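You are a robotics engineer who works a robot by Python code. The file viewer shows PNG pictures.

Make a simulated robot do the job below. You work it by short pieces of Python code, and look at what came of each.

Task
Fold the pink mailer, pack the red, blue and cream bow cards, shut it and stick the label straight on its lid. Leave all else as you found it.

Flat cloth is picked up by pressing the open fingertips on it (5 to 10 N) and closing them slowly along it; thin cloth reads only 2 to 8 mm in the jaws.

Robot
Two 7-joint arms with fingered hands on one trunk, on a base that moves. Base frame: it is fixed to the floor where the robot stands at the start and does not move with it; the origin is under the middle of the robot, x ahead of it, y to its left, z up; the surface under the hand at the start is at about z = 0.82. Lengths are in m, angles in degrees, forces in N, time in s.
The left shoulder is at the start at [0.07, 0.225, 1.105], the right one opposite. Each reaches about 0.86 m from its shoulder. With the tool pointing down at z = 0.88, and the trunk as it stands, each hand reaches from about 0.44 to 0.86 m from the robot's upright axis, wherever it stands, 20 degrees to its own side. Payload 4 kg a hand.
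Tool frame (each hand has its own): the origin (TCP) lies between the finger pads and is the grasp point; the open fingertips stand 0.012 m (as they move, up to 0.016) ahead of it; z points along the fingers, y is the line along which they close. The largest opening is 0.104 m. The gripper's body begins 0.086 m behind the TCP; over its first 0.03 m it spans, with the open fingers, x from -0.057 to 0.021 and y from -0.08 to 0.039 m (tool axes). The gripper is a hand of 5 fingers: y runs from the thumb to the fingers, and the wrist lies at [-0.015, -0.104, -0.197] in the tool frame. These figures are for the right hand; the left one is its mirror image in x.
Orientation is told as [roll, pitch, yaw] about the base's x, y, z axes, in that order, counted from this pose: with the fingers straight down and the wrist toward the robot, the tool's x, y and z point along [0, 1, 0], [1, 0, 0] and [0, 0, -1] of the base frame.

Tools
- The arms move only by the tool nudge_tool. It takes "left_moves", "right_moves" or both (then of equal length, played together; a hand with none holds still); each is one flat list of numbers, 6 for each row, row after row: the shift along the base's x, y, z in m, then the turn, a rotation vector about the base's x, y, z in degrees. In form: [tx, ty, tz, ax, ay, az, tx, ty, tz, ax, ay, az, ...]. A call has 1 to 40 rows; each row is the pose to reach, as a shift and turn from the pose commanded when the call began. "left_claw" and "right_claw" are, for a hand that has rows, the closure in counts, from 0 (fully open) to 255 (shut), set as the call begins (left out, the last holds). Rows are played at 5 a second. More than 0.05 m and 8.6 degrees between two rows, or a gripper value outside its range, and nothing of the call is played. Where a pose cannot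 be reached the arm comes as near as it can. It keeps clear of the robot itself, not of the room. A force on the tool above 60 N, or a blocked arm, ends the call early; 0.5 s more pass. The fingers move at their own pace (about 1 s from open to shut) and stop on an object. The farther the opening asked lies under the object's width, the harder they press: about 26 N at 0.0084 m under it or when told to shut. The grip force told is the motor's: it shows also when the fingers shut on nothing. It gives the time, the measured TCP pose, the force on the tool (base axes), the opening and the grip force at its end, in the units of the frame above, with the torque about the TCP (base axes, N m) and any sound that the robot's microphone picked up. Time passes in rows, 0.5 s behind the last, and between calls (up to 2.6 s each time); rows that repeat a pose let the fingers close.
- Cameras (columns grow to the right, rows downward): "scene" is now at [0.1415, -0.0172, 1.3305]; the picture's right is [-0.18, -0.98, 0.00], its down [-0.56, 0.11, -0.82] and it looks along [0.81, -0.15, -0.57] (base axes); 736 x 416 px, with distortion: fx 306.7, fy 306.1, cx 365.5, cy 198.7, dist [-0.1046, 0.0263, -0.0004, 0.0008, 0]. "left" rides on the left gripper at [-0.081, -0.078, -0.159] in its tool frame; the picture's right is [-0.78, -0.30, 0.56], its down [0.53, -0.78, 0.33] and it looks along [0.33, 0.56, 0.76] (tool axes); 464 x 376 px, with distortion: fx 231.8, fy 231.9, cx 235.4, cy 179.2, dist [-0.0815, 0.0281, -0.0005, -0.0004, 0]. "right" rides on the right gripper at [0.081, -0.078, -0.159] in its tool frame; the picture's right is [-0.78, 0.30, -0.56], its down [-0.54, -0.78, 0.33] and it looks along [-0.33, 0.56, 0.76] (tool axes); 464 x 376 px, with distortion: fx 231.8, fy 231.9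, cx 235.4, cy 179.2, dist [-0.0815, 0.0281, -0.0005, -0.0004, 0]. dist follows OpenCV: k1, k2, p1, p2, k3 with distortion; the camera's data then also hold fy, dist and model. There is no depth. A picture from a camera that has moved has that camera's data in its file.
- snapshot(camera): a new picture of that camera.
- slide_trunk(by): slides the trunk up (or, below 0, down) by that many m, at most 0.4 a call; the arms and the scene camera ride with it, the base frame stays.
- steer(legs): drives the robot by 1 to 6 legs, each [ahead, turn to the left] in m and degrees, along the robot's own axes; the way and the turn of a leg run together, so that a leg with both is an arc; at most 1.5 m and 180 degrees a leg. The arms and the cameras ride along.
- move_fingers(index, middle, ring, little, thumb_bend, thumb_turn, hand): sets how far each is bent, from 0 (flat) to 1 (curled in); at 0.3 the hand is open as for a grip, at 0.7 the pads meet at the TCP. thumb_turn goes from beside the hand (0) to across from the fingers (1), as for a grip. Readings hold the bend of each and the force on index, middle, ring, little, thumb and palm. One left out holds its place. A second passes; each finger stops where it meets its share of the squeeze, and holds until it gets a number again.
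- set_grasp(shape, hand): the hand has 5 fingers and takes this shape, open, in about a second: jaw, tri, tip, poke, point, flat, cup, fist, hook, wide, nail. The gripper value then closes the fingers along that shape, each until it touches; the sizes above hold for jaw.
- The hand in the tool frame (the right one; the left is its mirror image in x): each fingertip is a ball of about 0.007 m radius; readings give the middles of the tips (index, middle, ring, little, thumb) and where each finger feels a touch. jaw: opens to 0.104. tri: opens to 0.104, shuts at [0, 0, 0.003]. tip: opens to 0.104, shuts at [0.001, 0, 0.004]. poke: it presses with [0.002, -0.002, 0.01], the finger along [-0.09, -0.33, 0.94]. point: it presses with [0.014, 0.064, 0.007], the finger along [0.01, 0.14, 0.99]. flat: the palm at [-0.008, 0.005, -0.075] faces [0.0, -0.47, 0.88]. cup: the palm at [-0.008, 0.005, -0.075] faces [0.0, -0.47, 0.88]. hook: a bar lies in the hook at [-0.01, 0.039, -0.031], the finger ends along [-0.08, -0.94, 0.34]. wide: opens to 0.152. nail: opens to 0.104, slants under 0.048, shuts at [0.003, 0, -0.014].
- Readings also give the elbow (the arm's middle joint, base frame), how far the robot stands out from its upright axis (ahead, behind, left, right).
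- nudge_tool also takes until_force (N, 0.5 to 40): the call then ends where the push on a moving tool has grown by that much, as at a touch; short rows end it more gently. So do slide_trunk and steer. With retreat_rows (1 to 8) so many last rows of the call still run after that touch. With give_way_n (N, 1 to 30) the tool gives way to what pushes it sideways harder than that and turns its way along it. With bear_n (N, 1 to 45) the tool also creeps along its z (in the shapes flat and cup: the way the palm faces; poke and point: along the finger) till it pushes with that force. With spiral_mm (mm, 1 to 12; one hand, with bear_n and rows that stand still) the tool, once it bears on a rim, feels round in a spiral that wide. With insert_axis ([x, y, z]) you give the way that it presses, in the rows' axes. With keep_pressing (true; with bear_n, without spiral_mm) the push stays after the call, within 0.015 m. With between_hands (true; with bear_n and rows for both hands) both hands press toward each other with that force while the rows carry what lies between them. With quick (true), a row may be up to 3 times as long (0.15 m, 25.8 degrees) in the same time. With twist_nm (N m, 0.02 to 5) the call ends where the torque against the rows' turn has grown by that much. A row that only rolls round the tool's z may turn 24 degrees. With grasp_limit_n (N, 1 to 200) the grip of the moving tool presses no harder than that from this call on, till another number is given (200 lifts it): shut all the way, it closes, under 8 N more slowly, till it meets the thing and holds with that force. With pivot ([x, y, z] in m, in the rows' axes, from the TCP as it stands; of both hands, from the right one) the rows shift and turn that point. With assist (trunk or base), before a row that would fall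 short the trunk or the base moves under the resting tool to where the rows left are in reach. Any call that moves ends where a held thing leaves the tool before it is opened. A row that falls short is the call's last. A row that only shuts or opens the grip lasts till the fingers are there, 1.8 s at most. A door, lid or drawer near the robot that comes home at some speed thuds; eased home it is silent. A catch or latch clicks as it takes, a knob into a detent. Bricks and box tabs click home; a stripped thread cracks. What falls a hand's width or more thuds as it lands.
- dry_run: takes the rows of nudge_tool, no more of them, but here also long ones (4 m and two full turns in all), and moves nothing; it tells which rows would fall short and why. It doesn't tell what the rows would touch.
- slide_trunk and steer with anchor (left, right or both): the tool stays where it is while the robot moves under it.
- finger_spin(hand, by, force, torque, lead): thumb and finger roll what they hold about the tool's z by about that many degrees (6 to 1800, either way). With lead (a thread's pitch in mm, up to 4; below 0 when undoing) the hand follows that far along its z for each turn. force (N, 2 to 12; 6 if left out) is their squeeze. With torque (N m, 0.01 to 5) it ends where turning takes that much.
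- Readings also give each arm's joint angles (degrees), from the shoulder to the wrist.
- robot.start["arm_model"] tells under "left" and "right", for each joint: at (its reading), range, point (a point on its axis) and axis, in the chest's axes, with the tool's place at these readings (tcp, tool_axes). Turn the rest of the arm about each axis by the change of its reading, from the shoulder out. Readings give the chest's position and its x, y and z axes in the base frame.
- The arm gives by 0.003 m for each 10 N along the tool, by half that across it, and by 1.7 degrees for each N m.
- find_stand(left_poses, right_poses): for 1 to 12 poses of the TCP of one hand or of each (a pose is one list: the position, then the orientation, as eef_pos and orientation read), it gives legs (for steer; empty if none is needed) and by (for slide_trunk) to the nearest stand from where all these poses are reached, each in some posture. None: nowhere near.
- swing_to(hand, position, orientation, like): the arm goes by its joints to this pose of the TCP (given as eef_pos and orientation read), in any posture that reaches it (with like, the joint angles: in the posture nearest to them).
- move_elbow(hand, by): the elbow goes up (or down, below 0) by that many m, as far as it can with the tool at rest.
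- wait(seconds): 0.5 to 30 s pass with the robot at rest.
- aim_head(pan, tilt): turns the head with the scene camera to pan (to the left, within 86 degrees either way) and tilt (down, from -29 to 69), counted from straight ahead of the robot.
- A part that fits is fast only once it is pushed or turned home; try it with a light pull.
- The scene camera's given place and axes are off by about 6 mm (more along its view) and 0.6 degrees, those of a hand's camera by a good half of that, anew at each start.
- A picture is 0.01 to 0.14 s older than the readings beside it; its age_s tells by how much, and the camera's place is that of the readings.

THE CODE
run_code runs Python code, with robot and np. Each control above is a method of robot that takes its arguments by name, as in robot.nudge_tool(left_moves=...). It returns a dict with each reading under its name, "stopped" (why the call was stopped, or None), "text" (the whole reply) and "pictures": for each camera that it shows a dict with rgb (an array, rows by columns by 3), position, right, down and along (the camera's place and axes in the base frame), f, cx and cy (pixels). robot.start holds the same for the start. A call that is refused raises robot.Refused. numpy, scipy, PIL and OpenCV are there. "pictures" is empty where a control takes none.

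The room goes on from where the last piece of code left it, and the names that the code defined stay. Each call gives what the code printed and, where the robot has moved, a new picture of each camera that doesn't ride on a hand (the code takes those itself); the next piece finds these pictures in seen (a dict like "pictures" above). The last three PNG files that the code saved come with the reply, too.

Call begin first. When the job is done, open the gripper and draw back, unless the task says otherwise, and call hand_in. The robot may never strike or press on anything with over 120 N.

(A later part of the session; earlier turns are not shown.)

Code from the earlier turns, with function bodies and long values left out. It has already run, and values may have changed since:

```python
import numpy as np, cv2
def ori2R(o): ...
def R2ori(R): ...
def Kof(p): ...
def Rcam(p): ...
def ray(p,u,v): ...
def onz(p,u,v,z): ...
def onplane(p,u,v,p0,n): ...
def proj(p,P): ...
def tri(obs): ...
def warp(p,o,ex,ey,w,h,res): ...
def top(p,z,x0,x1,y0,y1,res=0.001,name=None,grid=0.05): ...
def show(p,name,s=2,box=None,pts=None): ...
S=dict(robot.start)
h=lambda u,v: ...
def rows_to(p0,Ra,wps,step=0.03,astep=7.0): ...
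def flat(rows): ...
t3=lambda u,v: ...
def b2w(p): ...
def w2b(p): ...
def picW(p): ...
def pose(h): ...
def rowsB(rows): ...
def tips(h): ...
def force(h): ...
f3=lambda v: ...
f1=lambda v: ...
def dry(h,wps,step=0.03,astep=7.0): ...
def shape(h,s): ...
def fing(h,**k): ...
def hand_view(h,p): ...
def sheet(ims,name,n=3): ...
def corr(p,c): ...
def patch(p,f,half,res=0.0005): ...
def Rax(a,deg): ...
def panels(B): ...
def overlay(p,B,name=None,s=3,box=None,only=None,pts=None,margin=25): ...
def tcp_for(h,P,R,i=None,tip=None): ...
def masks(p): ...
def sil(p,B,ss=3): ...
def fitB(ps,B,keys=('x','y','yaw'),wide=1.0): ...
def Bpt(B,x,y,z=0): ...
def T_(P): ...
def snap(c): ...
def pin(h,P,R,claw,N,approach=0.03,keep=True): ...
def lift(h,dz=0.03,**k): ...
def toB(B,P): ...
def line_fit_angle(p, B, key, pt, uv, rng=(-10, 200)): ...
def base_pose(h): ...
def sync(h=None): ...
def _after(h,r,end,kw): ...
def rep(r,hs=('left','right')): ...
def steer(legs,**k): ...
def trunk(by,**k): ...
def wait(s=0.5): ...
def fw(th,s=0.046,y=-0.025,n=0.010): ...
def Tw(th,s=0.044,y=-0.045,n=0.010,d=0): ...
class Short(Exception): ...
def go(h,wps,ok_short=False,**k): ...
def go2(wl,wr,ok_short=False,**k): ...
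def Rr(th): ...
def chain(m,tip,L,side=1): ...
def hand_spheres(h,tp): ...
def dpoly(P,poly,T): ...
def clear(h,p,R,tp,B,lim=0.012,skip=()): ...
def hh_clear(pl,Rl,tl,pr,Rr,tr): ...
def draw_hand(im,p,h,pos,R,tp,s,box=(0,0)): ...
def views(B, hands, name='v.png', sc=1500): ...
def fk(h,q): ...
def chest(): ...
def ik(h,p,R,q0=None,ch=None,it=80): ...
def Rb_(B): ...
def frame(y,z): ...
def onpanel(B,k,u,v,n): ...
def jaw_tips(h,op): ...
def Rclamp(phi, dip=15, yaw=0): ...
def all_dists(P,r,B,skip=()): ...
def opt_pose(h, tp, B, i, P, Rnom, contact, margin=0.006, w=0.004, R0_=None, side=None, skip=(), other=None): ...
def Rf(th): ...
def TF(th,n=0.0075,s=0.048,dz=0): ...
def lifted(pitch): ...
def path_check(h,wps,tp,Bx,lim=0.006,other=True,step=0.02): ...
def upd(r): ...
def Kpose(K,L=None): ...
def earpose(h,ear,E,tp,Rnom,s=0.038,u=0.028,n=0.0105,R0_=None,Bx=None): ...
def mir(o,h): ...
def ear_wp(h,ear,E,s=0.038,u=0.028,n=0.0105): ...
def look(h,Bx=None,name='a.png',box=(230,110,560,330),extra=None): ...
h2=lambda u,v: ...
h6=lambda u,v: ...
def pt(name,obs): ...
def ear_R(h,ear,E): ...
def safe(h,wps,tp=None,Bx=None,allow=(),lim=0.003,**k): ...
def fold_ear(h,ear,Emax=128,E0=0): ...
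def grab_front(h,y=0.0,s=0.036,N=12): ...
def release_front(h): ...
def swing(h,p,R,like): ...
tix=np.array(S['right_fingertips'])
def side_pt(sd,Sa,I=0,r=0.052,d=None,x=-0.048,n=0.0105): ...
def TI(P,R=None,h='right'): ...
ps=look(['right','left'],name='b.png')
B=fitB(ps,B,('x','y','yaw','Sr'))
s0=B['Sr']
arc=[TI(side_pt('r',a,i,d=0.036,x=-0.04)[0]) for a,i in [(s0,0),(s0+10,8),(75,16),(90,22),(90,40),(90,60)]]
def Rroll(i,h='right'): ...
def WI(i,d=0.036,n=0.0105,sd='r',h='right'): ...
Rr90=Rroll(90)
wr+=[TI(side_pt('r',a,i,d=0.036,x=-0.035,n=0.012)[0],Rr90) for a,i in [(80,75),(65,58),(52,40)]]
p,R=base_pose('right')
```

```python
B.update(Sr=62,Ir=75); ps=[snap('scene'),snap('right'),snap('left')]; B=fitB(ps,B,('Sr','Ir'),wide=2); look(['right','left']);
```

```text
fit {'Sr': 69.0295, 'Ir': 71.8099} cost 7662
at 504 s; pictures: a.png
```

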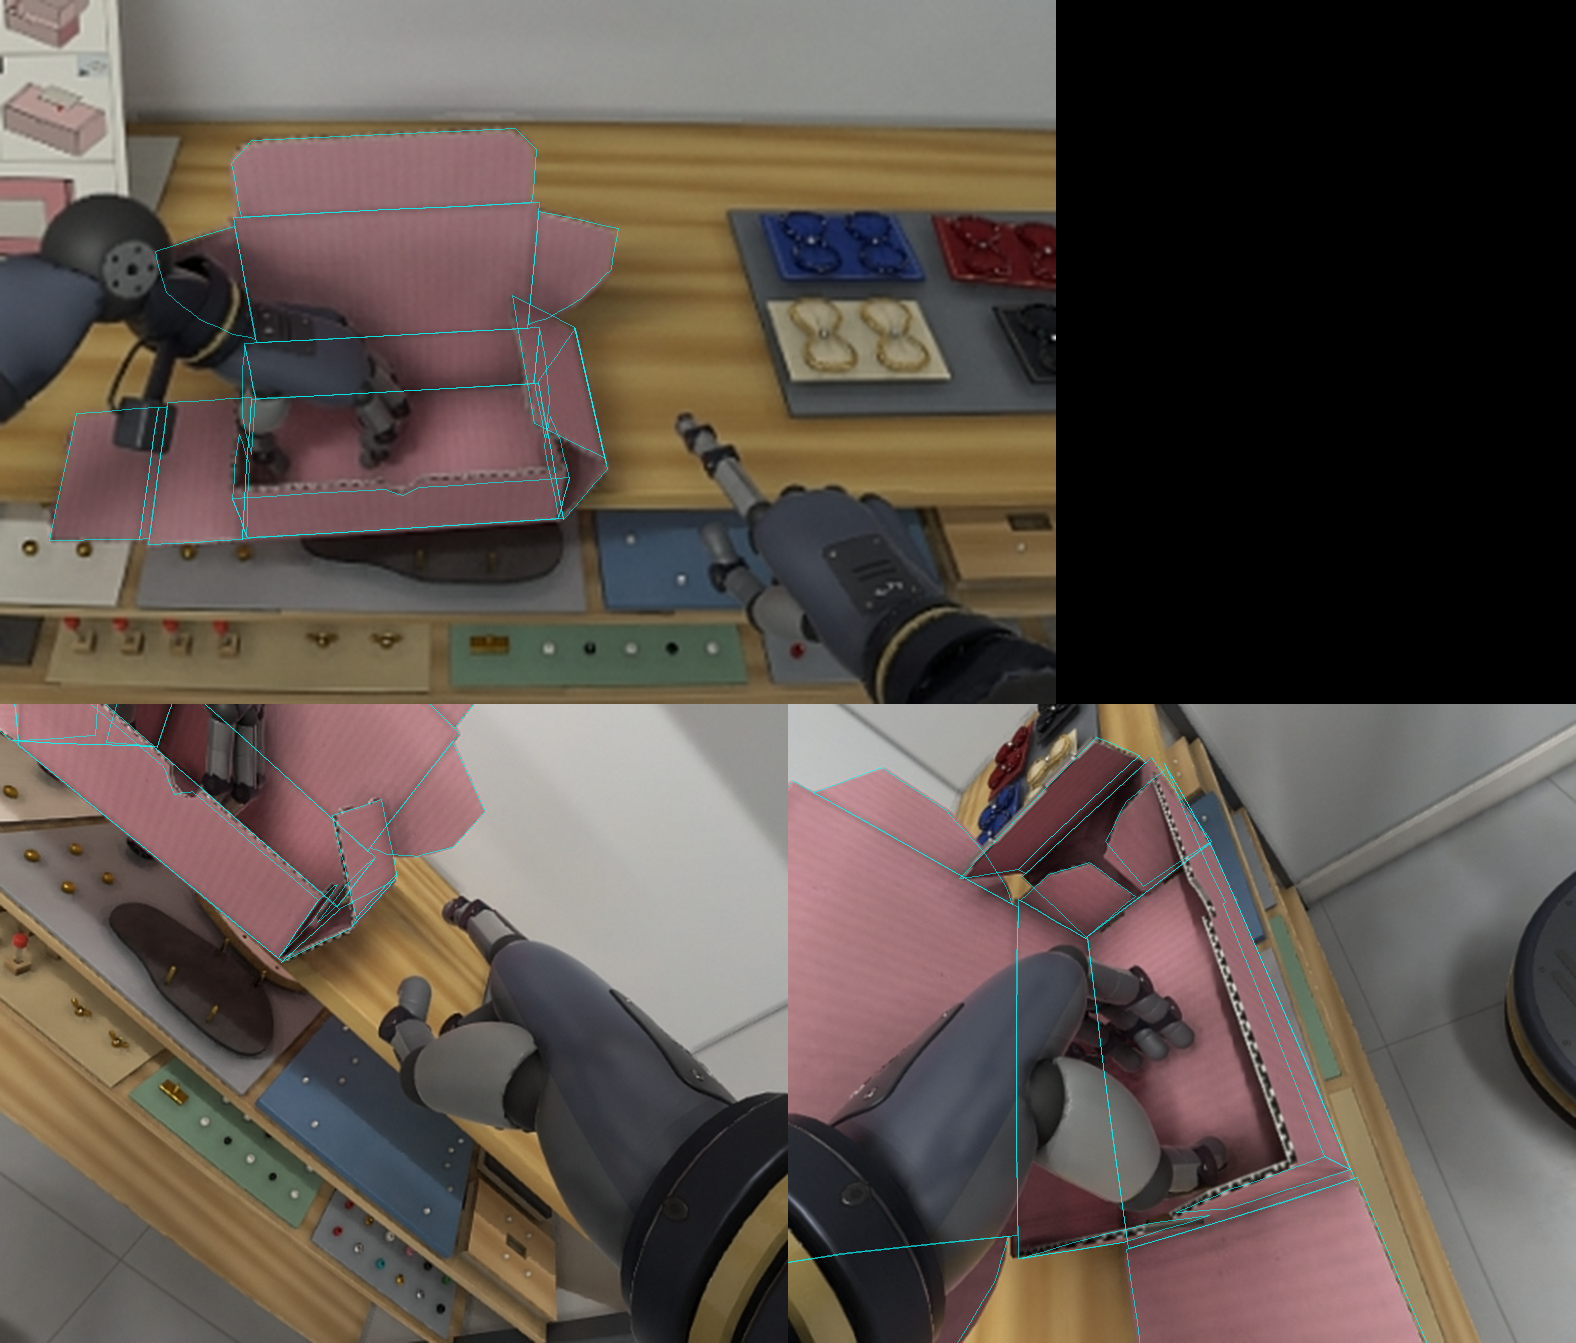

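```python
ims=[]
for F in (88,91,94): ims.append(overlay(ps[2],dict(B,F=F),None,2.6,(100,0,350,376),only=['F','EFr','EKr','EFl','Ir']))
sheet(ims,'a.png',3)
def roll_pose(h,Sa,I,op,zt=0.04,xt=-0.018,d=None):
    # thumb tip on the outer wall at height zt; hand pitched so that the middle fingertip lies on the inner panel
    sd='r' if h=='right' else 'l'; sg=1 if sd=='l' else -1; tp=jaw_tips(h,op); b=dict(B); b['S'+sd]=Sa; b['I'+sd]=I
    Pt=onpanel(b,'S'+sd,xt,sg*zt,-0.0105); T=panels(b)['TI'+sd]; best=None
    for pit in np.arange(-70,30,0.5):
        R=Rb_(B)@mir([0,pit,90],h); L=(Pt+R@(tp[1]-tp[4])-T[0])@T[1]
        if 0.01<sg*L[1]<0.075 and (best is None or abs(L[2]+0.0105)<best[0]): best=(abs(L[2]+0.0105),pit,sg*L[1],R)
    return Pt-best[3]@tp[4],best[3],best[1],best[2],best[0],b,tp
for Sa,I,op,zt in [(69,72,.05,.045),(80,75,.05,.045),(90,80,.05,.045),(90,95,.05,.042),(90,110,.05,.04),(90,125,.048,.038),(90,140,.04,.034),(90,155,.028,.03),(90,170,.018,.028)]:
    p,R,pit,d,e,b,tp=roll_pose('right',Sa,I,op,zt)
    print(Sa,I,op,'pitch',pit,'d',round(d,3),round(e,4),clear('right',p,R,tp,b,0.006),hh_clear(*pose('left'),S['left_fingertips'],p,R,tp),round(ik('right',p,R)[1],3))
```

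```text
69 72 0.05 pitch -66.5 d 0.036 0.0002 {'Sr': ('thumb_tip', 0), 'Ir': ('index_tip', 0), 'mat': ('wrist', -15)} ('middle', 'middle_tip', 101) 0.0
80 75 0.05 pitch -53.5 d 0.036 0.0002 {'Sr': ('thumb_tip', 0), 'Ir': ('index_tip', 0)} ('middle', 'middle_tip', 81) 0.0
90 80 0.05 pitch -40.0 d 0.037 0.0002 {'EFr': ('thumb_tip', 6), 'Sr': ('thumb_tip', 0), 'Ir': ('index_tip', 0)} ('middle', 'middle_tip', 61) 0.0
90 95 0.05 pitch -32.0 d 0.038 0.0002 {'EFr': ('thumb_tip', 6), 'Sr': ('thumb_tip', 0), 'Ir': ('index_tip', 0)} ('middle', 'middle', 53) 0.0
90 110 0.05 pitch -21.0 d 0.043 0.0002 {'EFr': ('thumb_tip', 6), 'Sr': ('thumb_tip', 0), 'Ir': ('middle_tip', 0)} ('middle', 'middle', 42) 0.0
90 125 0.048 pitch -10.0 d 0.047 0.0001 {'EFr': ('thumb_tip', 6), 'Sr': ('thumb_tip', 0), 'Ir': ('middle_tip', 0)} ('middle', 'middle', 34) 0.0
90 140 0.04 pitch -5.0 d 0.045 0.0001 {'EFr': ('thumb_tip', 6), 'Sr': ('thumb_tip', 0), 'Ir': ('index_tip', 0)} ('middle', 'middle', 35) 0.0
90 155 0.028 pitch -12.5 d 0.034 0.0 {'EFr': ('thumb_tip', 6), 'Sr': ('thumb_tip', 0), 'Ir': ('middle_tip', 0)} ('middle', 'middle', 49) 0.0
90 170 0.018 pitch -12.0 d 0.032 0.0019 {'EFr': ('thumb_tip', 6), 'Sr': ('thumb_tip', 0), 'Gr': ('little', 2), 'Ir': ('middle_tip', -2)} ('middle', 'middle', 56) 0.0
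at 504 s; pictures: a.png
```

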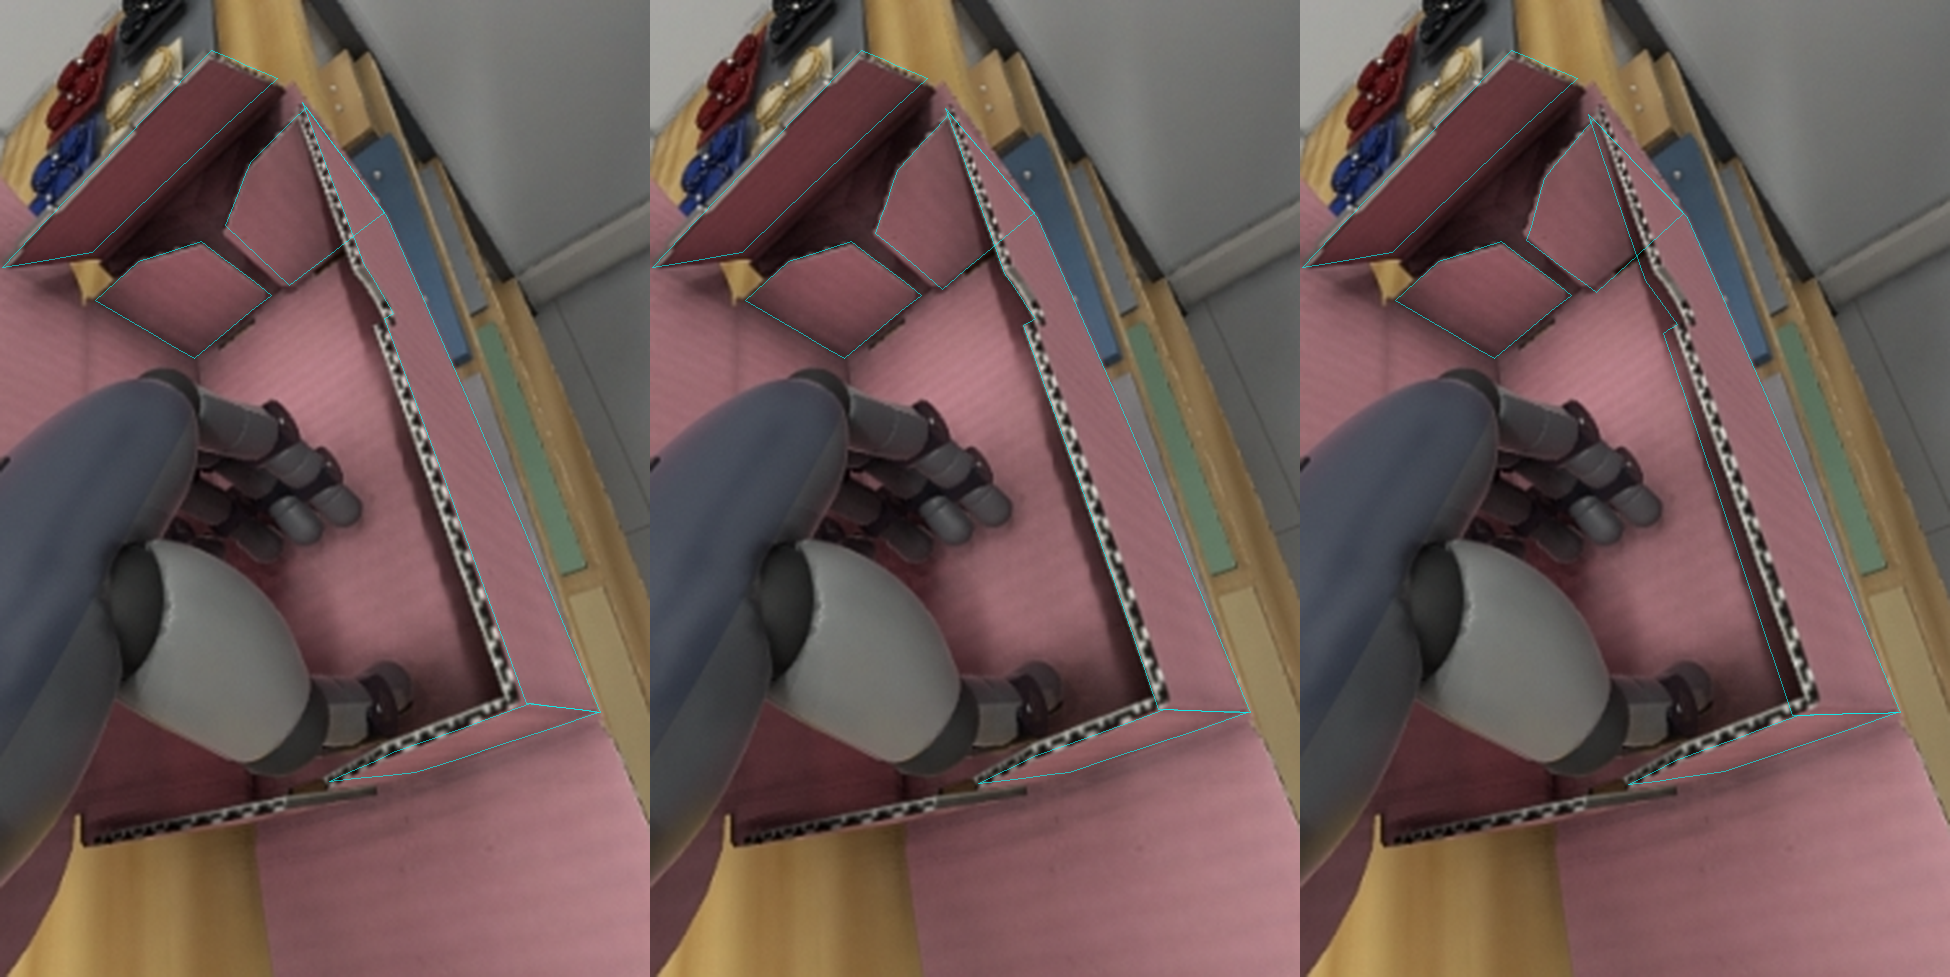

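```python
B['F']=90.5; B['EFl']=94
p,R=pose('right'); go('right',[(p+[0.08,-0.03,0.06],Rb_(B)@ori2R([0,-25,50]))],quiet=True)
shape('right','jaw'); fing('right',index=0.4,middle=0.4,ring=0.4,little=0.4,thumb_bend=0.62,thumb_turn=1.0); wait(1.5)
tro=np.array(S['right_fingertips']); print(tro,S['right_bend'])
def roll_pose(h,Sa,I,tp,zt=0.04,xt=-0.018):
    sd='r' if h=='right' else 'l'; sg=1 if sd=='l' else -1; b=dict(B); b['S'+sd]=Sa; b['I'+sd]=I
    Pt=onpanel(b,'S'+sd,xt,sg*zt,-0.0105); T=panels(b)['TI'+sd]; best=None
    for pit in np.arange(-70,30,0.5):
        R=Rb_(B)@mir([0,pit,90],h); L=(Pt+R@(tp[1]-tp[4])-T[0])@T[1]
        if 0.01<sg*L[1]<0.075 and (best is None or abs(L[2]+0.0105)<best[0]): best=(abs(L[2]+0.0105),pit,sg*L[1],R)
    return Pt-best[3]@tp[4],best[3],best[1],best[2],best[0],b
RP={}
for Sa,I,zt in [(90,80,.045),(90,95,.042),(90,110,.04),(90,125,.036),(90,135,.032)]:
    p,R,pit,d,e,b=roll_pose('right',Sa,I,tro,zt); RP[I]=(p,R)
    print(Sa,I,'pitch',pit,'d',round(d,3),round(e,4),clear('right',p,R,tro,b,0.008),hh_clear(*pose('left'),S['left_fingertips'],p,R,tro),round(ik('right',p,R)[1],3))
outr=Rb_(B)@np.array([0,-1.,0])
pa=(RP[80][0]+outr*0.035+[0,0,0.02],RP[80][1]); print(clear('right',*pa,tro,B))
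views(dict(B,Sr=90,Ir=125),[('right',*RP[125],tro),('left',*pose('left'),S['left_fingertips'])],sc=2200);
```

```text
[[ 0.0063  0.0461  0.0042]
 [-0.0108  0.046   0.0035]
 [-0.0263  0.0466 -0.0002]
 [-0.0417  0.0464 -0.0141]
 [-0.0002 -0.0181  0.0024]] [0.4, 0.4, 0.4, 0.41, 0.48, 1.0]
90 80 pitch -40.0 d 0.037 0.0002 {'EFr': ('thumb_tip', 6), 'Sr': ('thumb_tip', 0), 'Ir': ('index_tip', 0)} ('middle', 'middle_tip', 61) 0.0
90 95 pitch -32.0 d 0.038 0.0002 {'EFr': ('thumb_tip', 6), 'Sr': ('thumb_tip', 0), 'Ir': ('index_tip', 0)} ('middle', 'ring_tip', 53) 0.0
90 110 pitch -21.5 d 0.043 0.0002 {'EFr': ('thumb_tip', 6), 'Sr': ('thumb_tip', 0), 'Ir': ('index_tip', 0)} ('middle', 'ring_tip', 44) 0.0
90 125 pitch -10.5 d 0.049 0.0001 {'EFr': ('thumb_tip', 6), 'Sr': ('thumb_tip', 0), 'Ir': ('index_tip', 0)} ('middle', 'middle', 34) 0.0
90 135 pitch -2.0 d 0.056 0.0002 {'EFr': ('thumb_tip', 6), 'Sr': ('thumb_tip', 0), 'Ir': ('index_tip', -1)} ('middle', 'middle', 29) 0.0
{'Ir': ('index_tip', 4)}
at 510 s; pictures: scene, v.png
```

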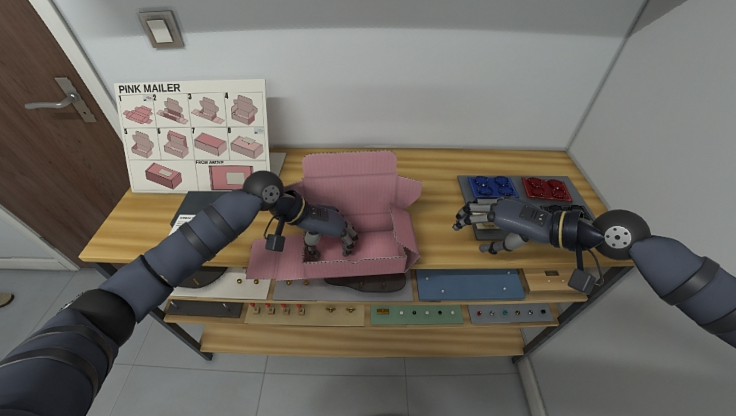

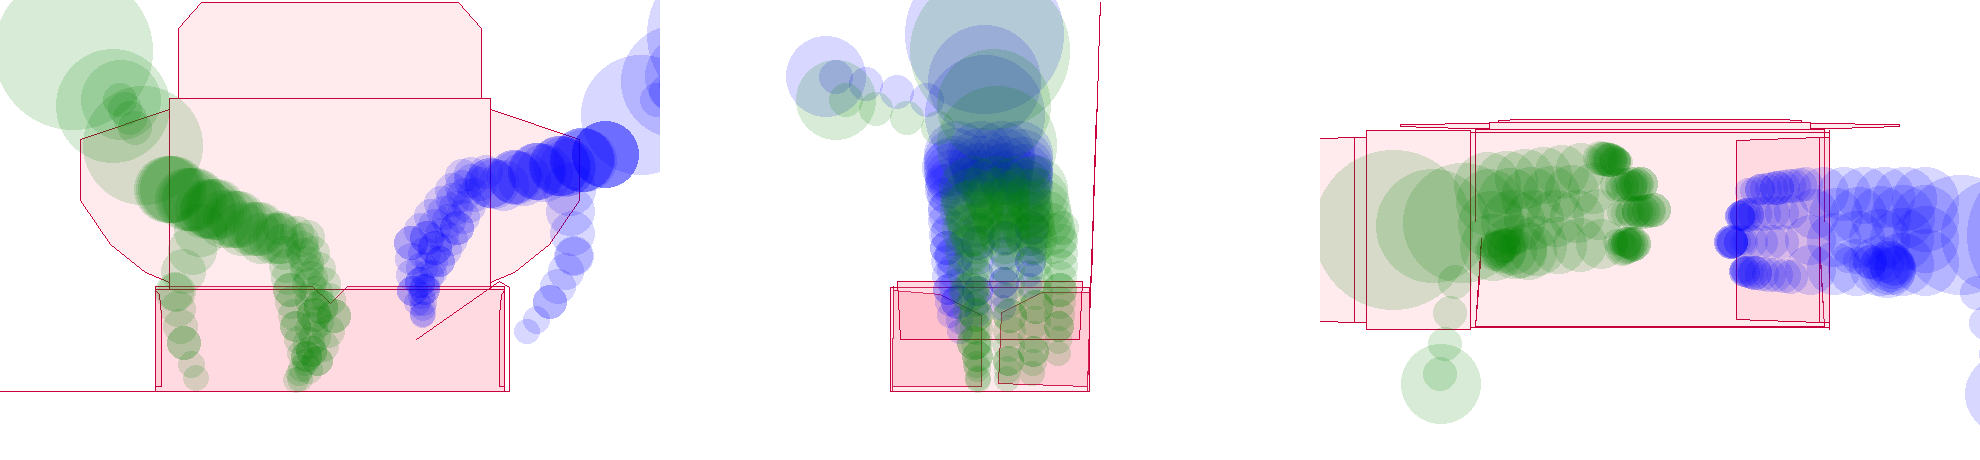

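```python
safe('right',[(pa[0]+outr*0.03+[0,0,0.03],pa[1]),pa],step=0.02,quiet=True,allow=('Ir',))
go('right',[(RP[80][0]+[0,0,0.004],RP[80][1]),RP[95]],step=0.005,astep=3,hold=2); B.update(Sr=90,Ir=95); look(['right','left'],name='b.png')
go('right',[RP[110],RP[125]],step=0.005,astep=3,hold=3); B.update(Sr=90,Ir=125); look(['right','left']);
```

```text
t=515.9 stop=None
 r p=[0.4861 -0.0750 0.8756] o=[-0.3 -32.0 94.7] F=[0.3 -0.4 0.4] Fm=[-0.1 -0.4 0.6] open=0.0486 ff=[0.0, 0.5, 0.0, 0.0, 0.3, 0.0]
   touch [None, [-0.0121, 0.044, 0.0118], None, None, [0.0007, -0.0113, 0.0068]]
t=516.8 stop=stopped in row 3 (right hand): the held thing left the tool; the commanded pose is now the measured one
 r p=[0.4858 -0.0774 0.8747] o=[0.1 -30.0 94.5] F=[0.0 0.0 1.1] open=0.0482 ff=[0.5, 0.3, 0.0, 0.1, 0.2, 0.1]
   touch [[0.0054, 0.0424, 0.0085], [-0.011, 0.0453, 0.011], None, None, None]
at 517 s; pictures: scene, b.png, a.png
```

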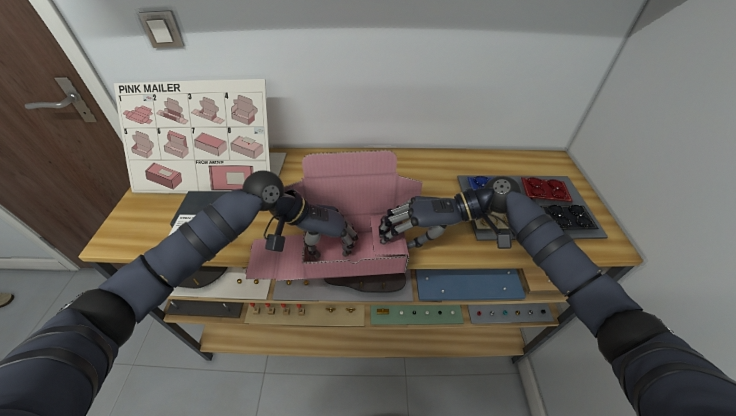

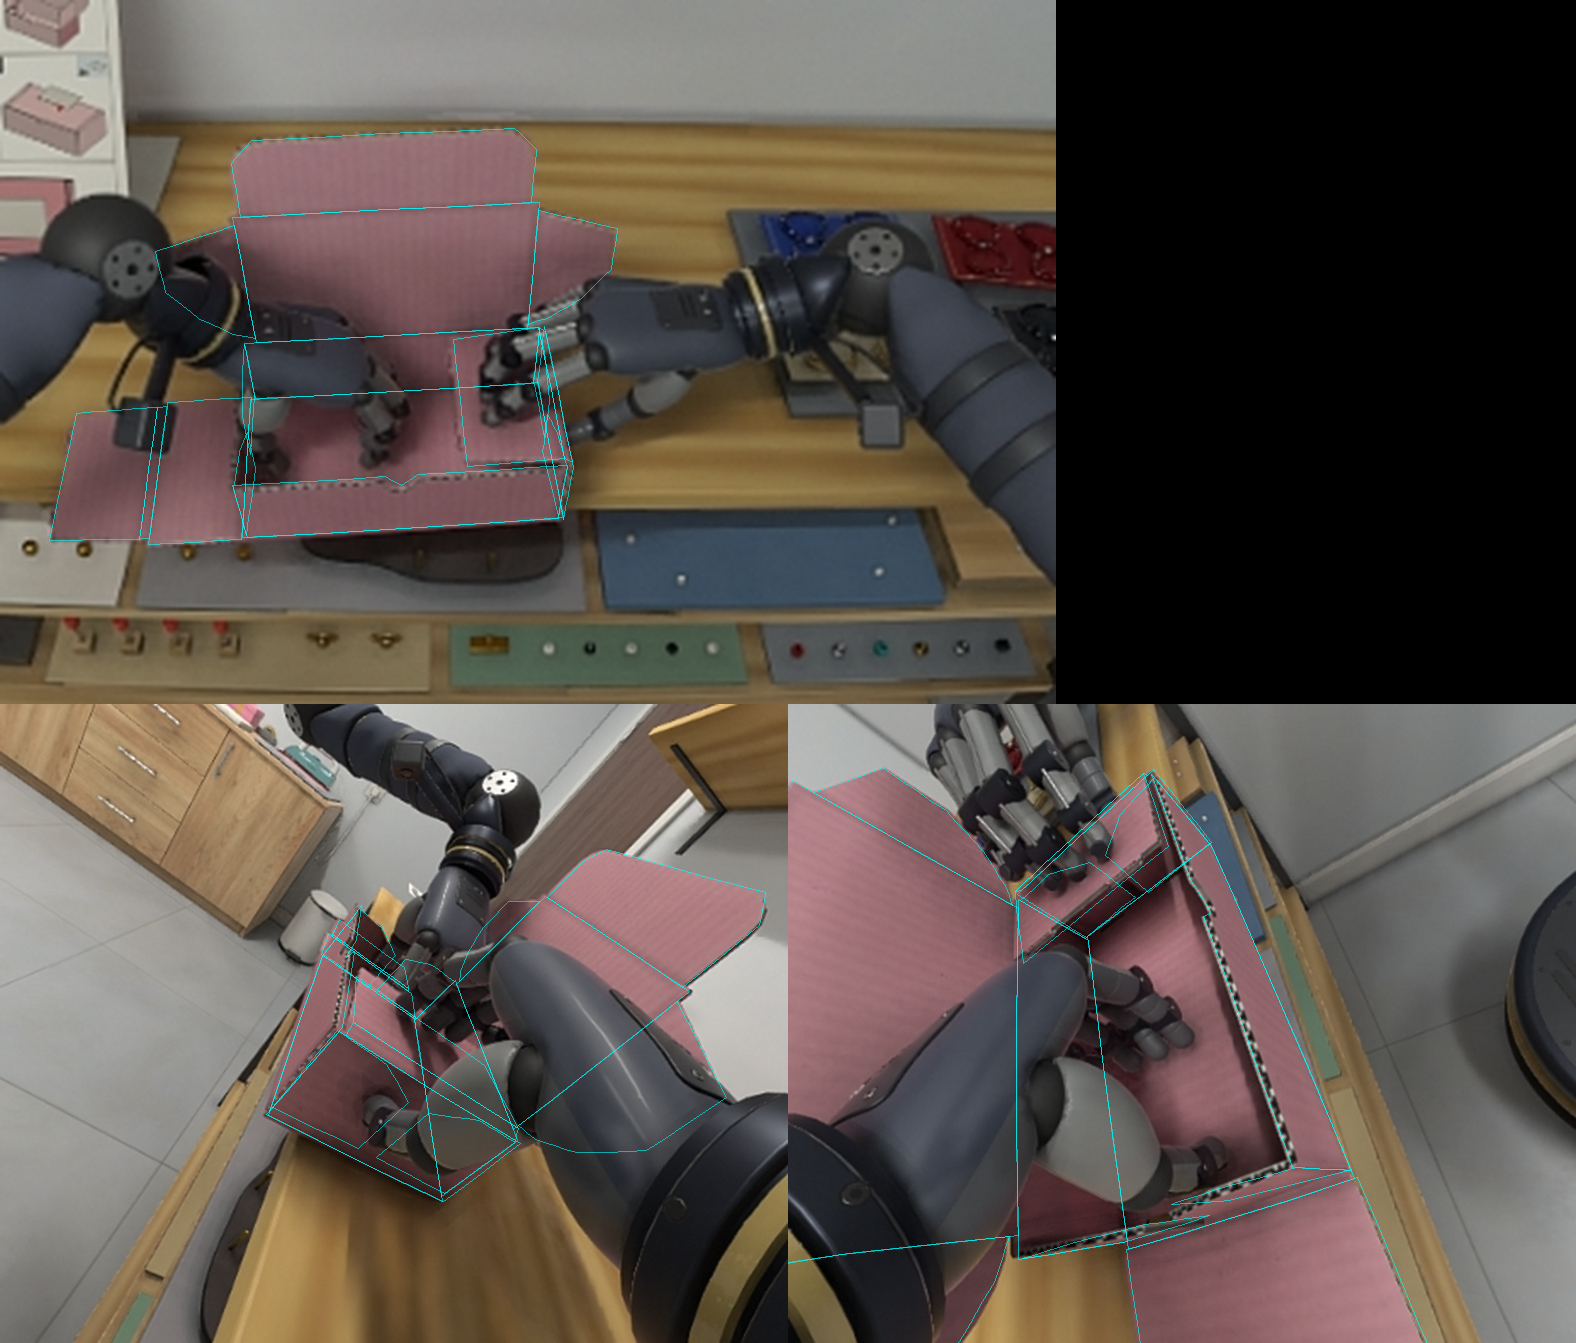

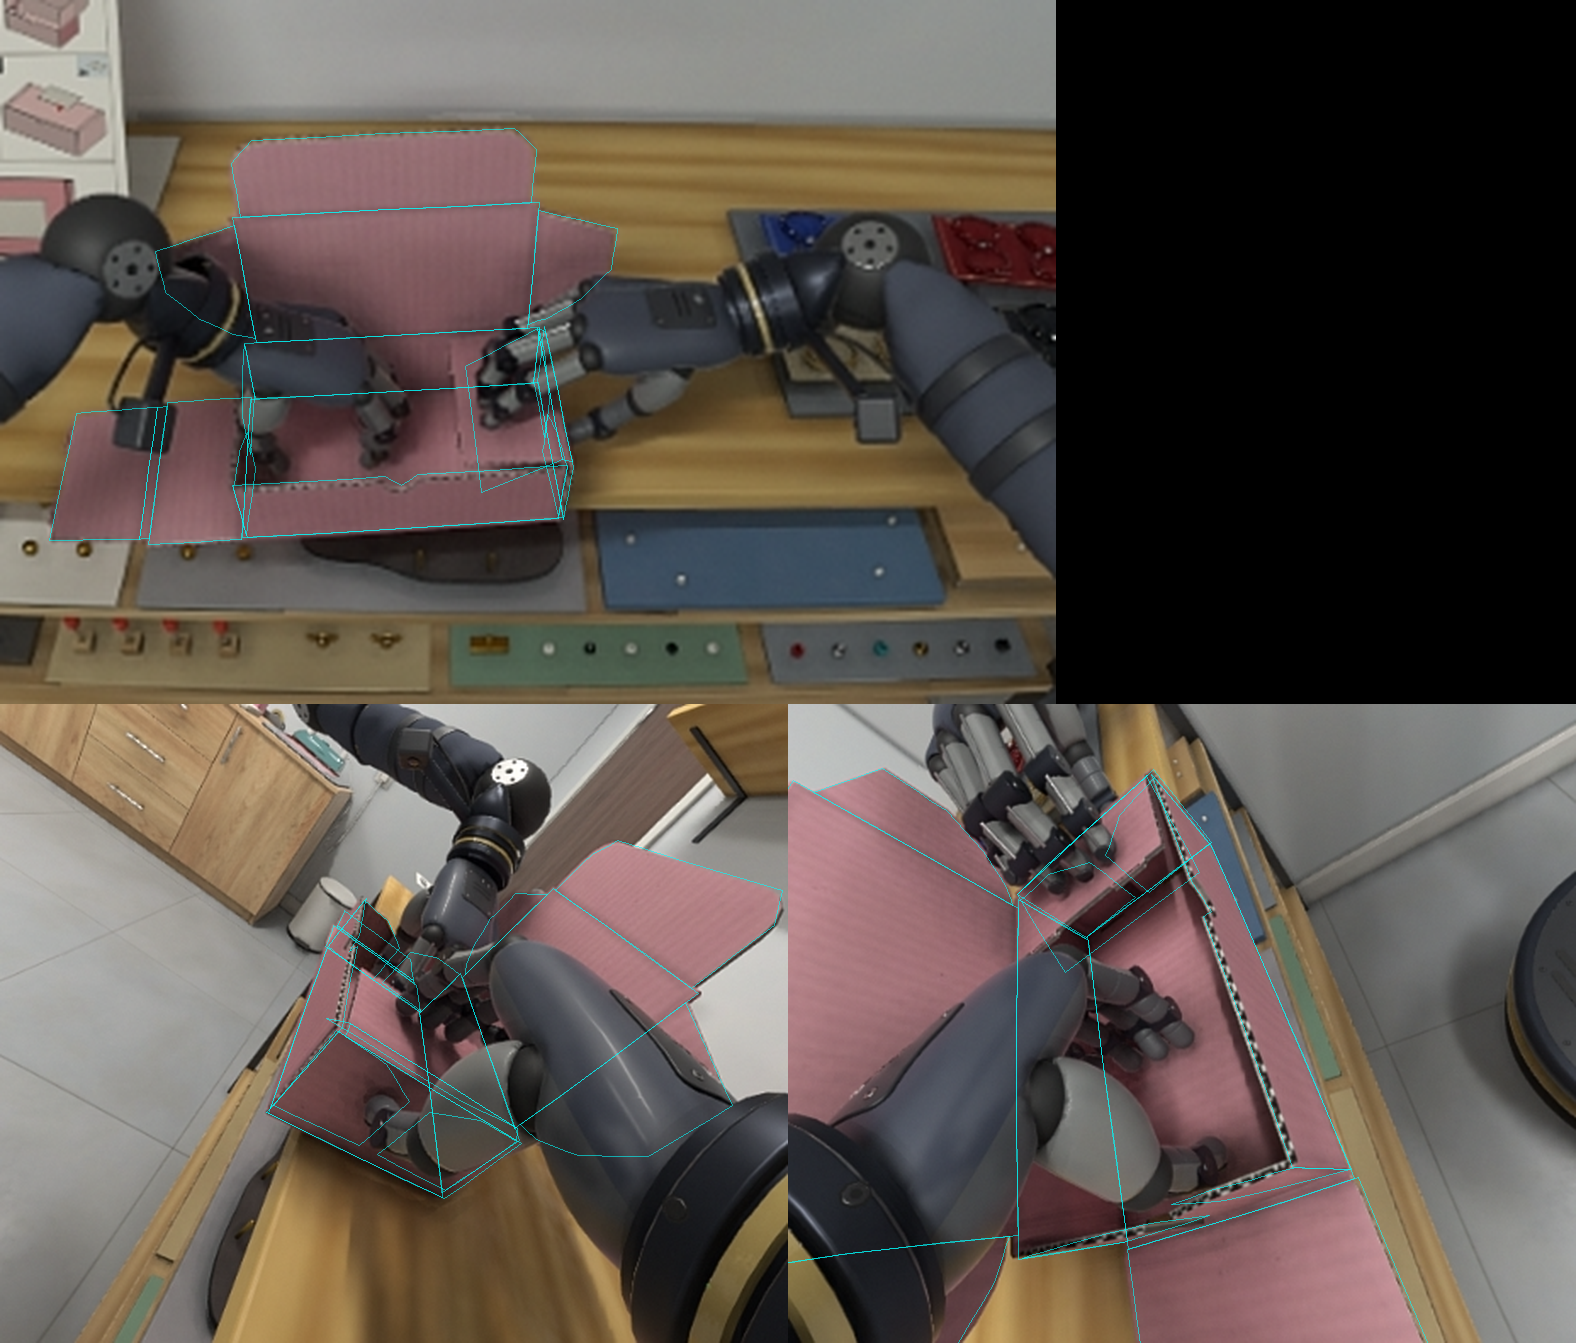

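```python
def gor(h,wps,tries=4,**k):
    # go through waypoints one by one, repeating where a flickering touch ends the call
    for w in wps:
        for t in range(tries):
            r=go(h,[w],**k)
            if not(r['stopped'] and 'held thing' in r['stopped']): break
        if r['stopped'] and 'held thing' not in r['stopped']: break
    return r
gor('right',[RP[110],RP[125]],step=0.005,astep=3,hold=2); B.update(Sr=90,Ir=125); look(['right','left']); print(toB(B,tips('right')))
```

```text
t=518.4 stop=None
 r p=[0.4863 -0.0754 0.8705] o=[0.2 -21.6 94.6] F=[-0.4 -0.2 1.2] Fm=[0.2 -0.4 0.7] open=0.0491 ff=[0.5, 0.6, 0.1, 0.1, 0.0, 0.1]
   touch [[0.0057, 0.0428, 0.009], [-0.0144, 0.0449, 0.0103], None, None, None]
t=520.1 stop=None
 r p=[0.4866 -0.0719 0.8644] o=[-0.1 -10.8 94.6] F=[0.8 0.9 2.0] Fm=[0.2 -0.6 1.5] open=0.0483 ff=[0.7, 0.4, 0.0, 0.0, 0.9, 0.0]
   touch [[0.0059, 0.0416, 0.0088], [-0.0111, 0.0436, 0.0093], None, None, [0.0001, -0.01, 0.0018]]
[[-0.02369661 -0.0553267   0.04545797]
 [-0.00669549 -0.05444803  0.04555753]
 [ 0.00849554 -0.05497611  0.05037352]
 [ 0.02386819 -0.057799    0.06401621]
 [-0.01807094 -0.11777645  0.03711946]]
at 520 s; pictures: scene, a.png
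```

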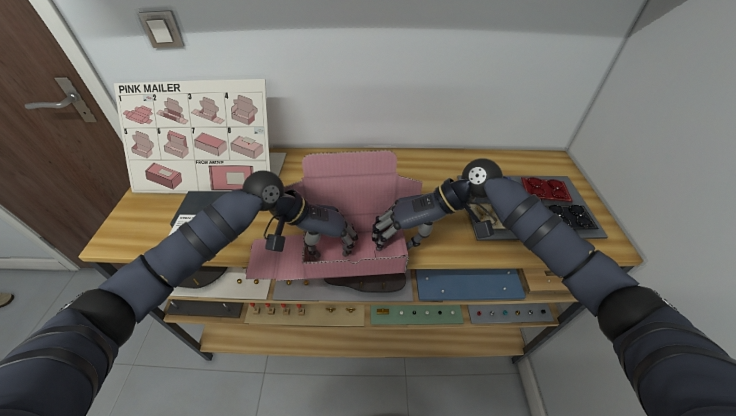

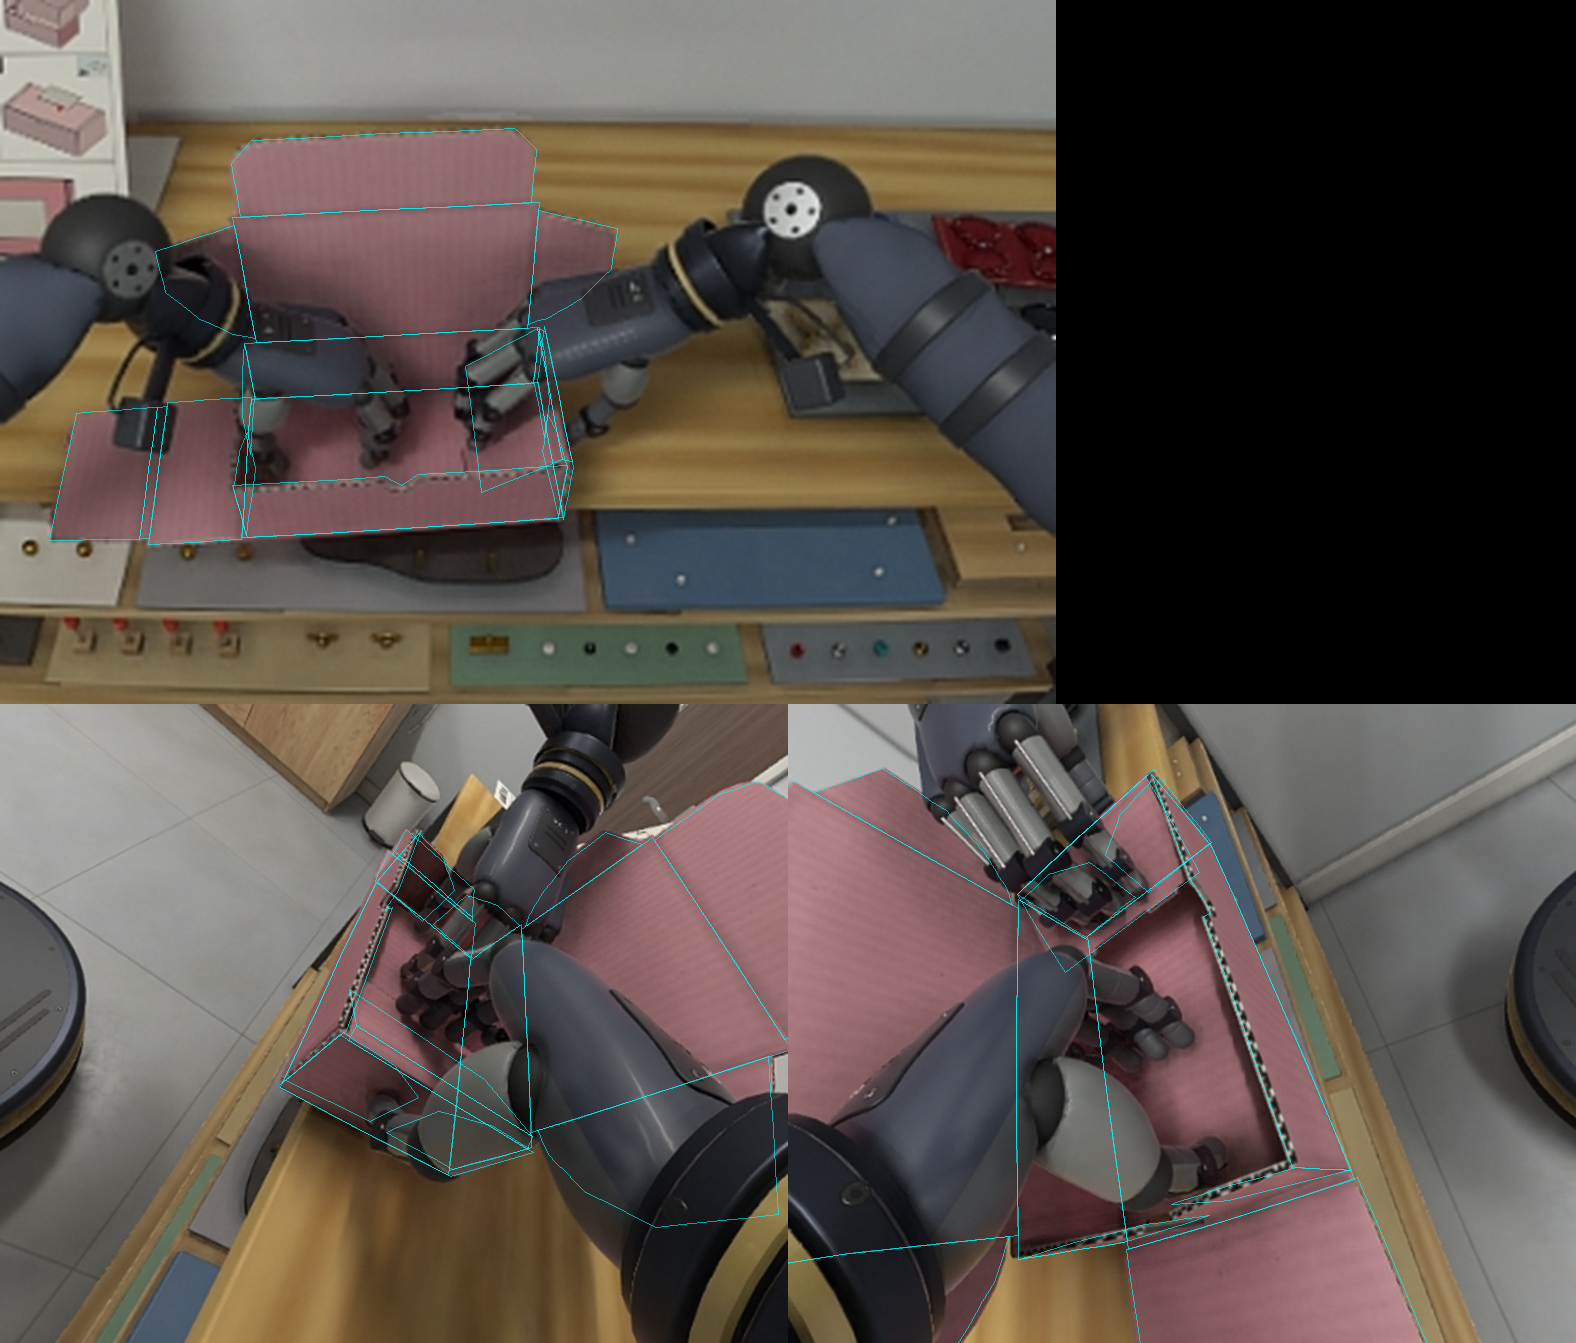

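```python
def fingers_to(h,b,little=None):
    r=fing(h,index=b,middle=b,ring=b,little=b if little is None else little); rep(r,(h,)); print(np.round(toB(B,tips(h))[[0,1,4]],4).tolist()); return r
fingers_to('right',0.48)
R=Rb_(B)@ori2R([0,-2,90]); Pt=Bpt(B,-0.018,-0.1185,0.029)
gor('right',[(Pt-R@tro[4],R)],step=0.003,astep=2.5,hold=2)
fingers_to('right',0.56,0.5); B['Ir']=152; look(['right','left'],name='b.png')
fingers_to('right',0.64,0.55); B['Ir']=168; look(['right','left']);
```

```text
t=521.4 stop=None
 r p=[0.4872 -0.0721 0.8643] o=[-0.1 -10.2 94.5] F=[-0.1 0.7 1.1] Fm=[-0.5 0.1 0.8] open=0.0375 ff=[1.8, 0.0, 0.0, 0.1, 1.7, 0.0]
   touch [[0.0054, 0.0313, 0.0079], None, None, None, [-0.0002, -0.0112, 0.0005]]
[[-0.0226, -0.066, 0.0436], [-0.0064, -0.0632, 0.0446], [-0.0173, -0.1181, 0.038]]
t=522.7 stop=None
 r p=[0.4865 -0.0720 0.8579] o=[-0.1 -2.0 94.4] F=[0.7 -1.2 3.4] Fm=[0.4 -1.8 4.0] open=0.035 ff=[2.1, 0.0, 0.0, 0.0, 2.7, 0.0]
   touch [[0.0059, 0.0287, 0.0079], None, None, None, [0.001, -0.0115, 0.0]]
t=524.0 stop=None
 r p=[0.4875 -0.0717 0.8561] o=[-0.0 -1.9 94.6] F=[1.0 -0.7 3.2] Fm=[0.5 -1.2 3.0] open=0.0277 ff=[1.9, 0.4, 0.0, 0.0, 3.6, 0.1]
   touch [[0.0059, 0.0195, 0.0073], [-0.0118, 0.0198, 0.0072], None, None, [-0.0001, -0.0111, -0.0006]]
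[[-0.0224, -0.0753, 0.0302], [-0.0059, -0.0749, 0.0299], [-0.0169, -0.1181, 0.0323]]
t=525.3 stop=None
 r p=[0.4871 -0.0711 0.8561] o=[-0.0 -2.0 94.7] F=[0.6 0.3 3.5] Fm=[0.9 0.1 3.2] open=0.0191 ff=[4.1, 0.1, 0.1, 0.0, 3.7, 0.1]
   touch [[0.0073, 0.0106, 0.0066], None, None, None, [-0.0002, -0.0123, 0.0]]
[[-0.0242, -0.0845, 0.0284], [-0.0063, -0.0806, 0.0271], [-0.0172, -0.1182, 0.0324]]
at 525 s; pictures: scene, b.png, a.png
```

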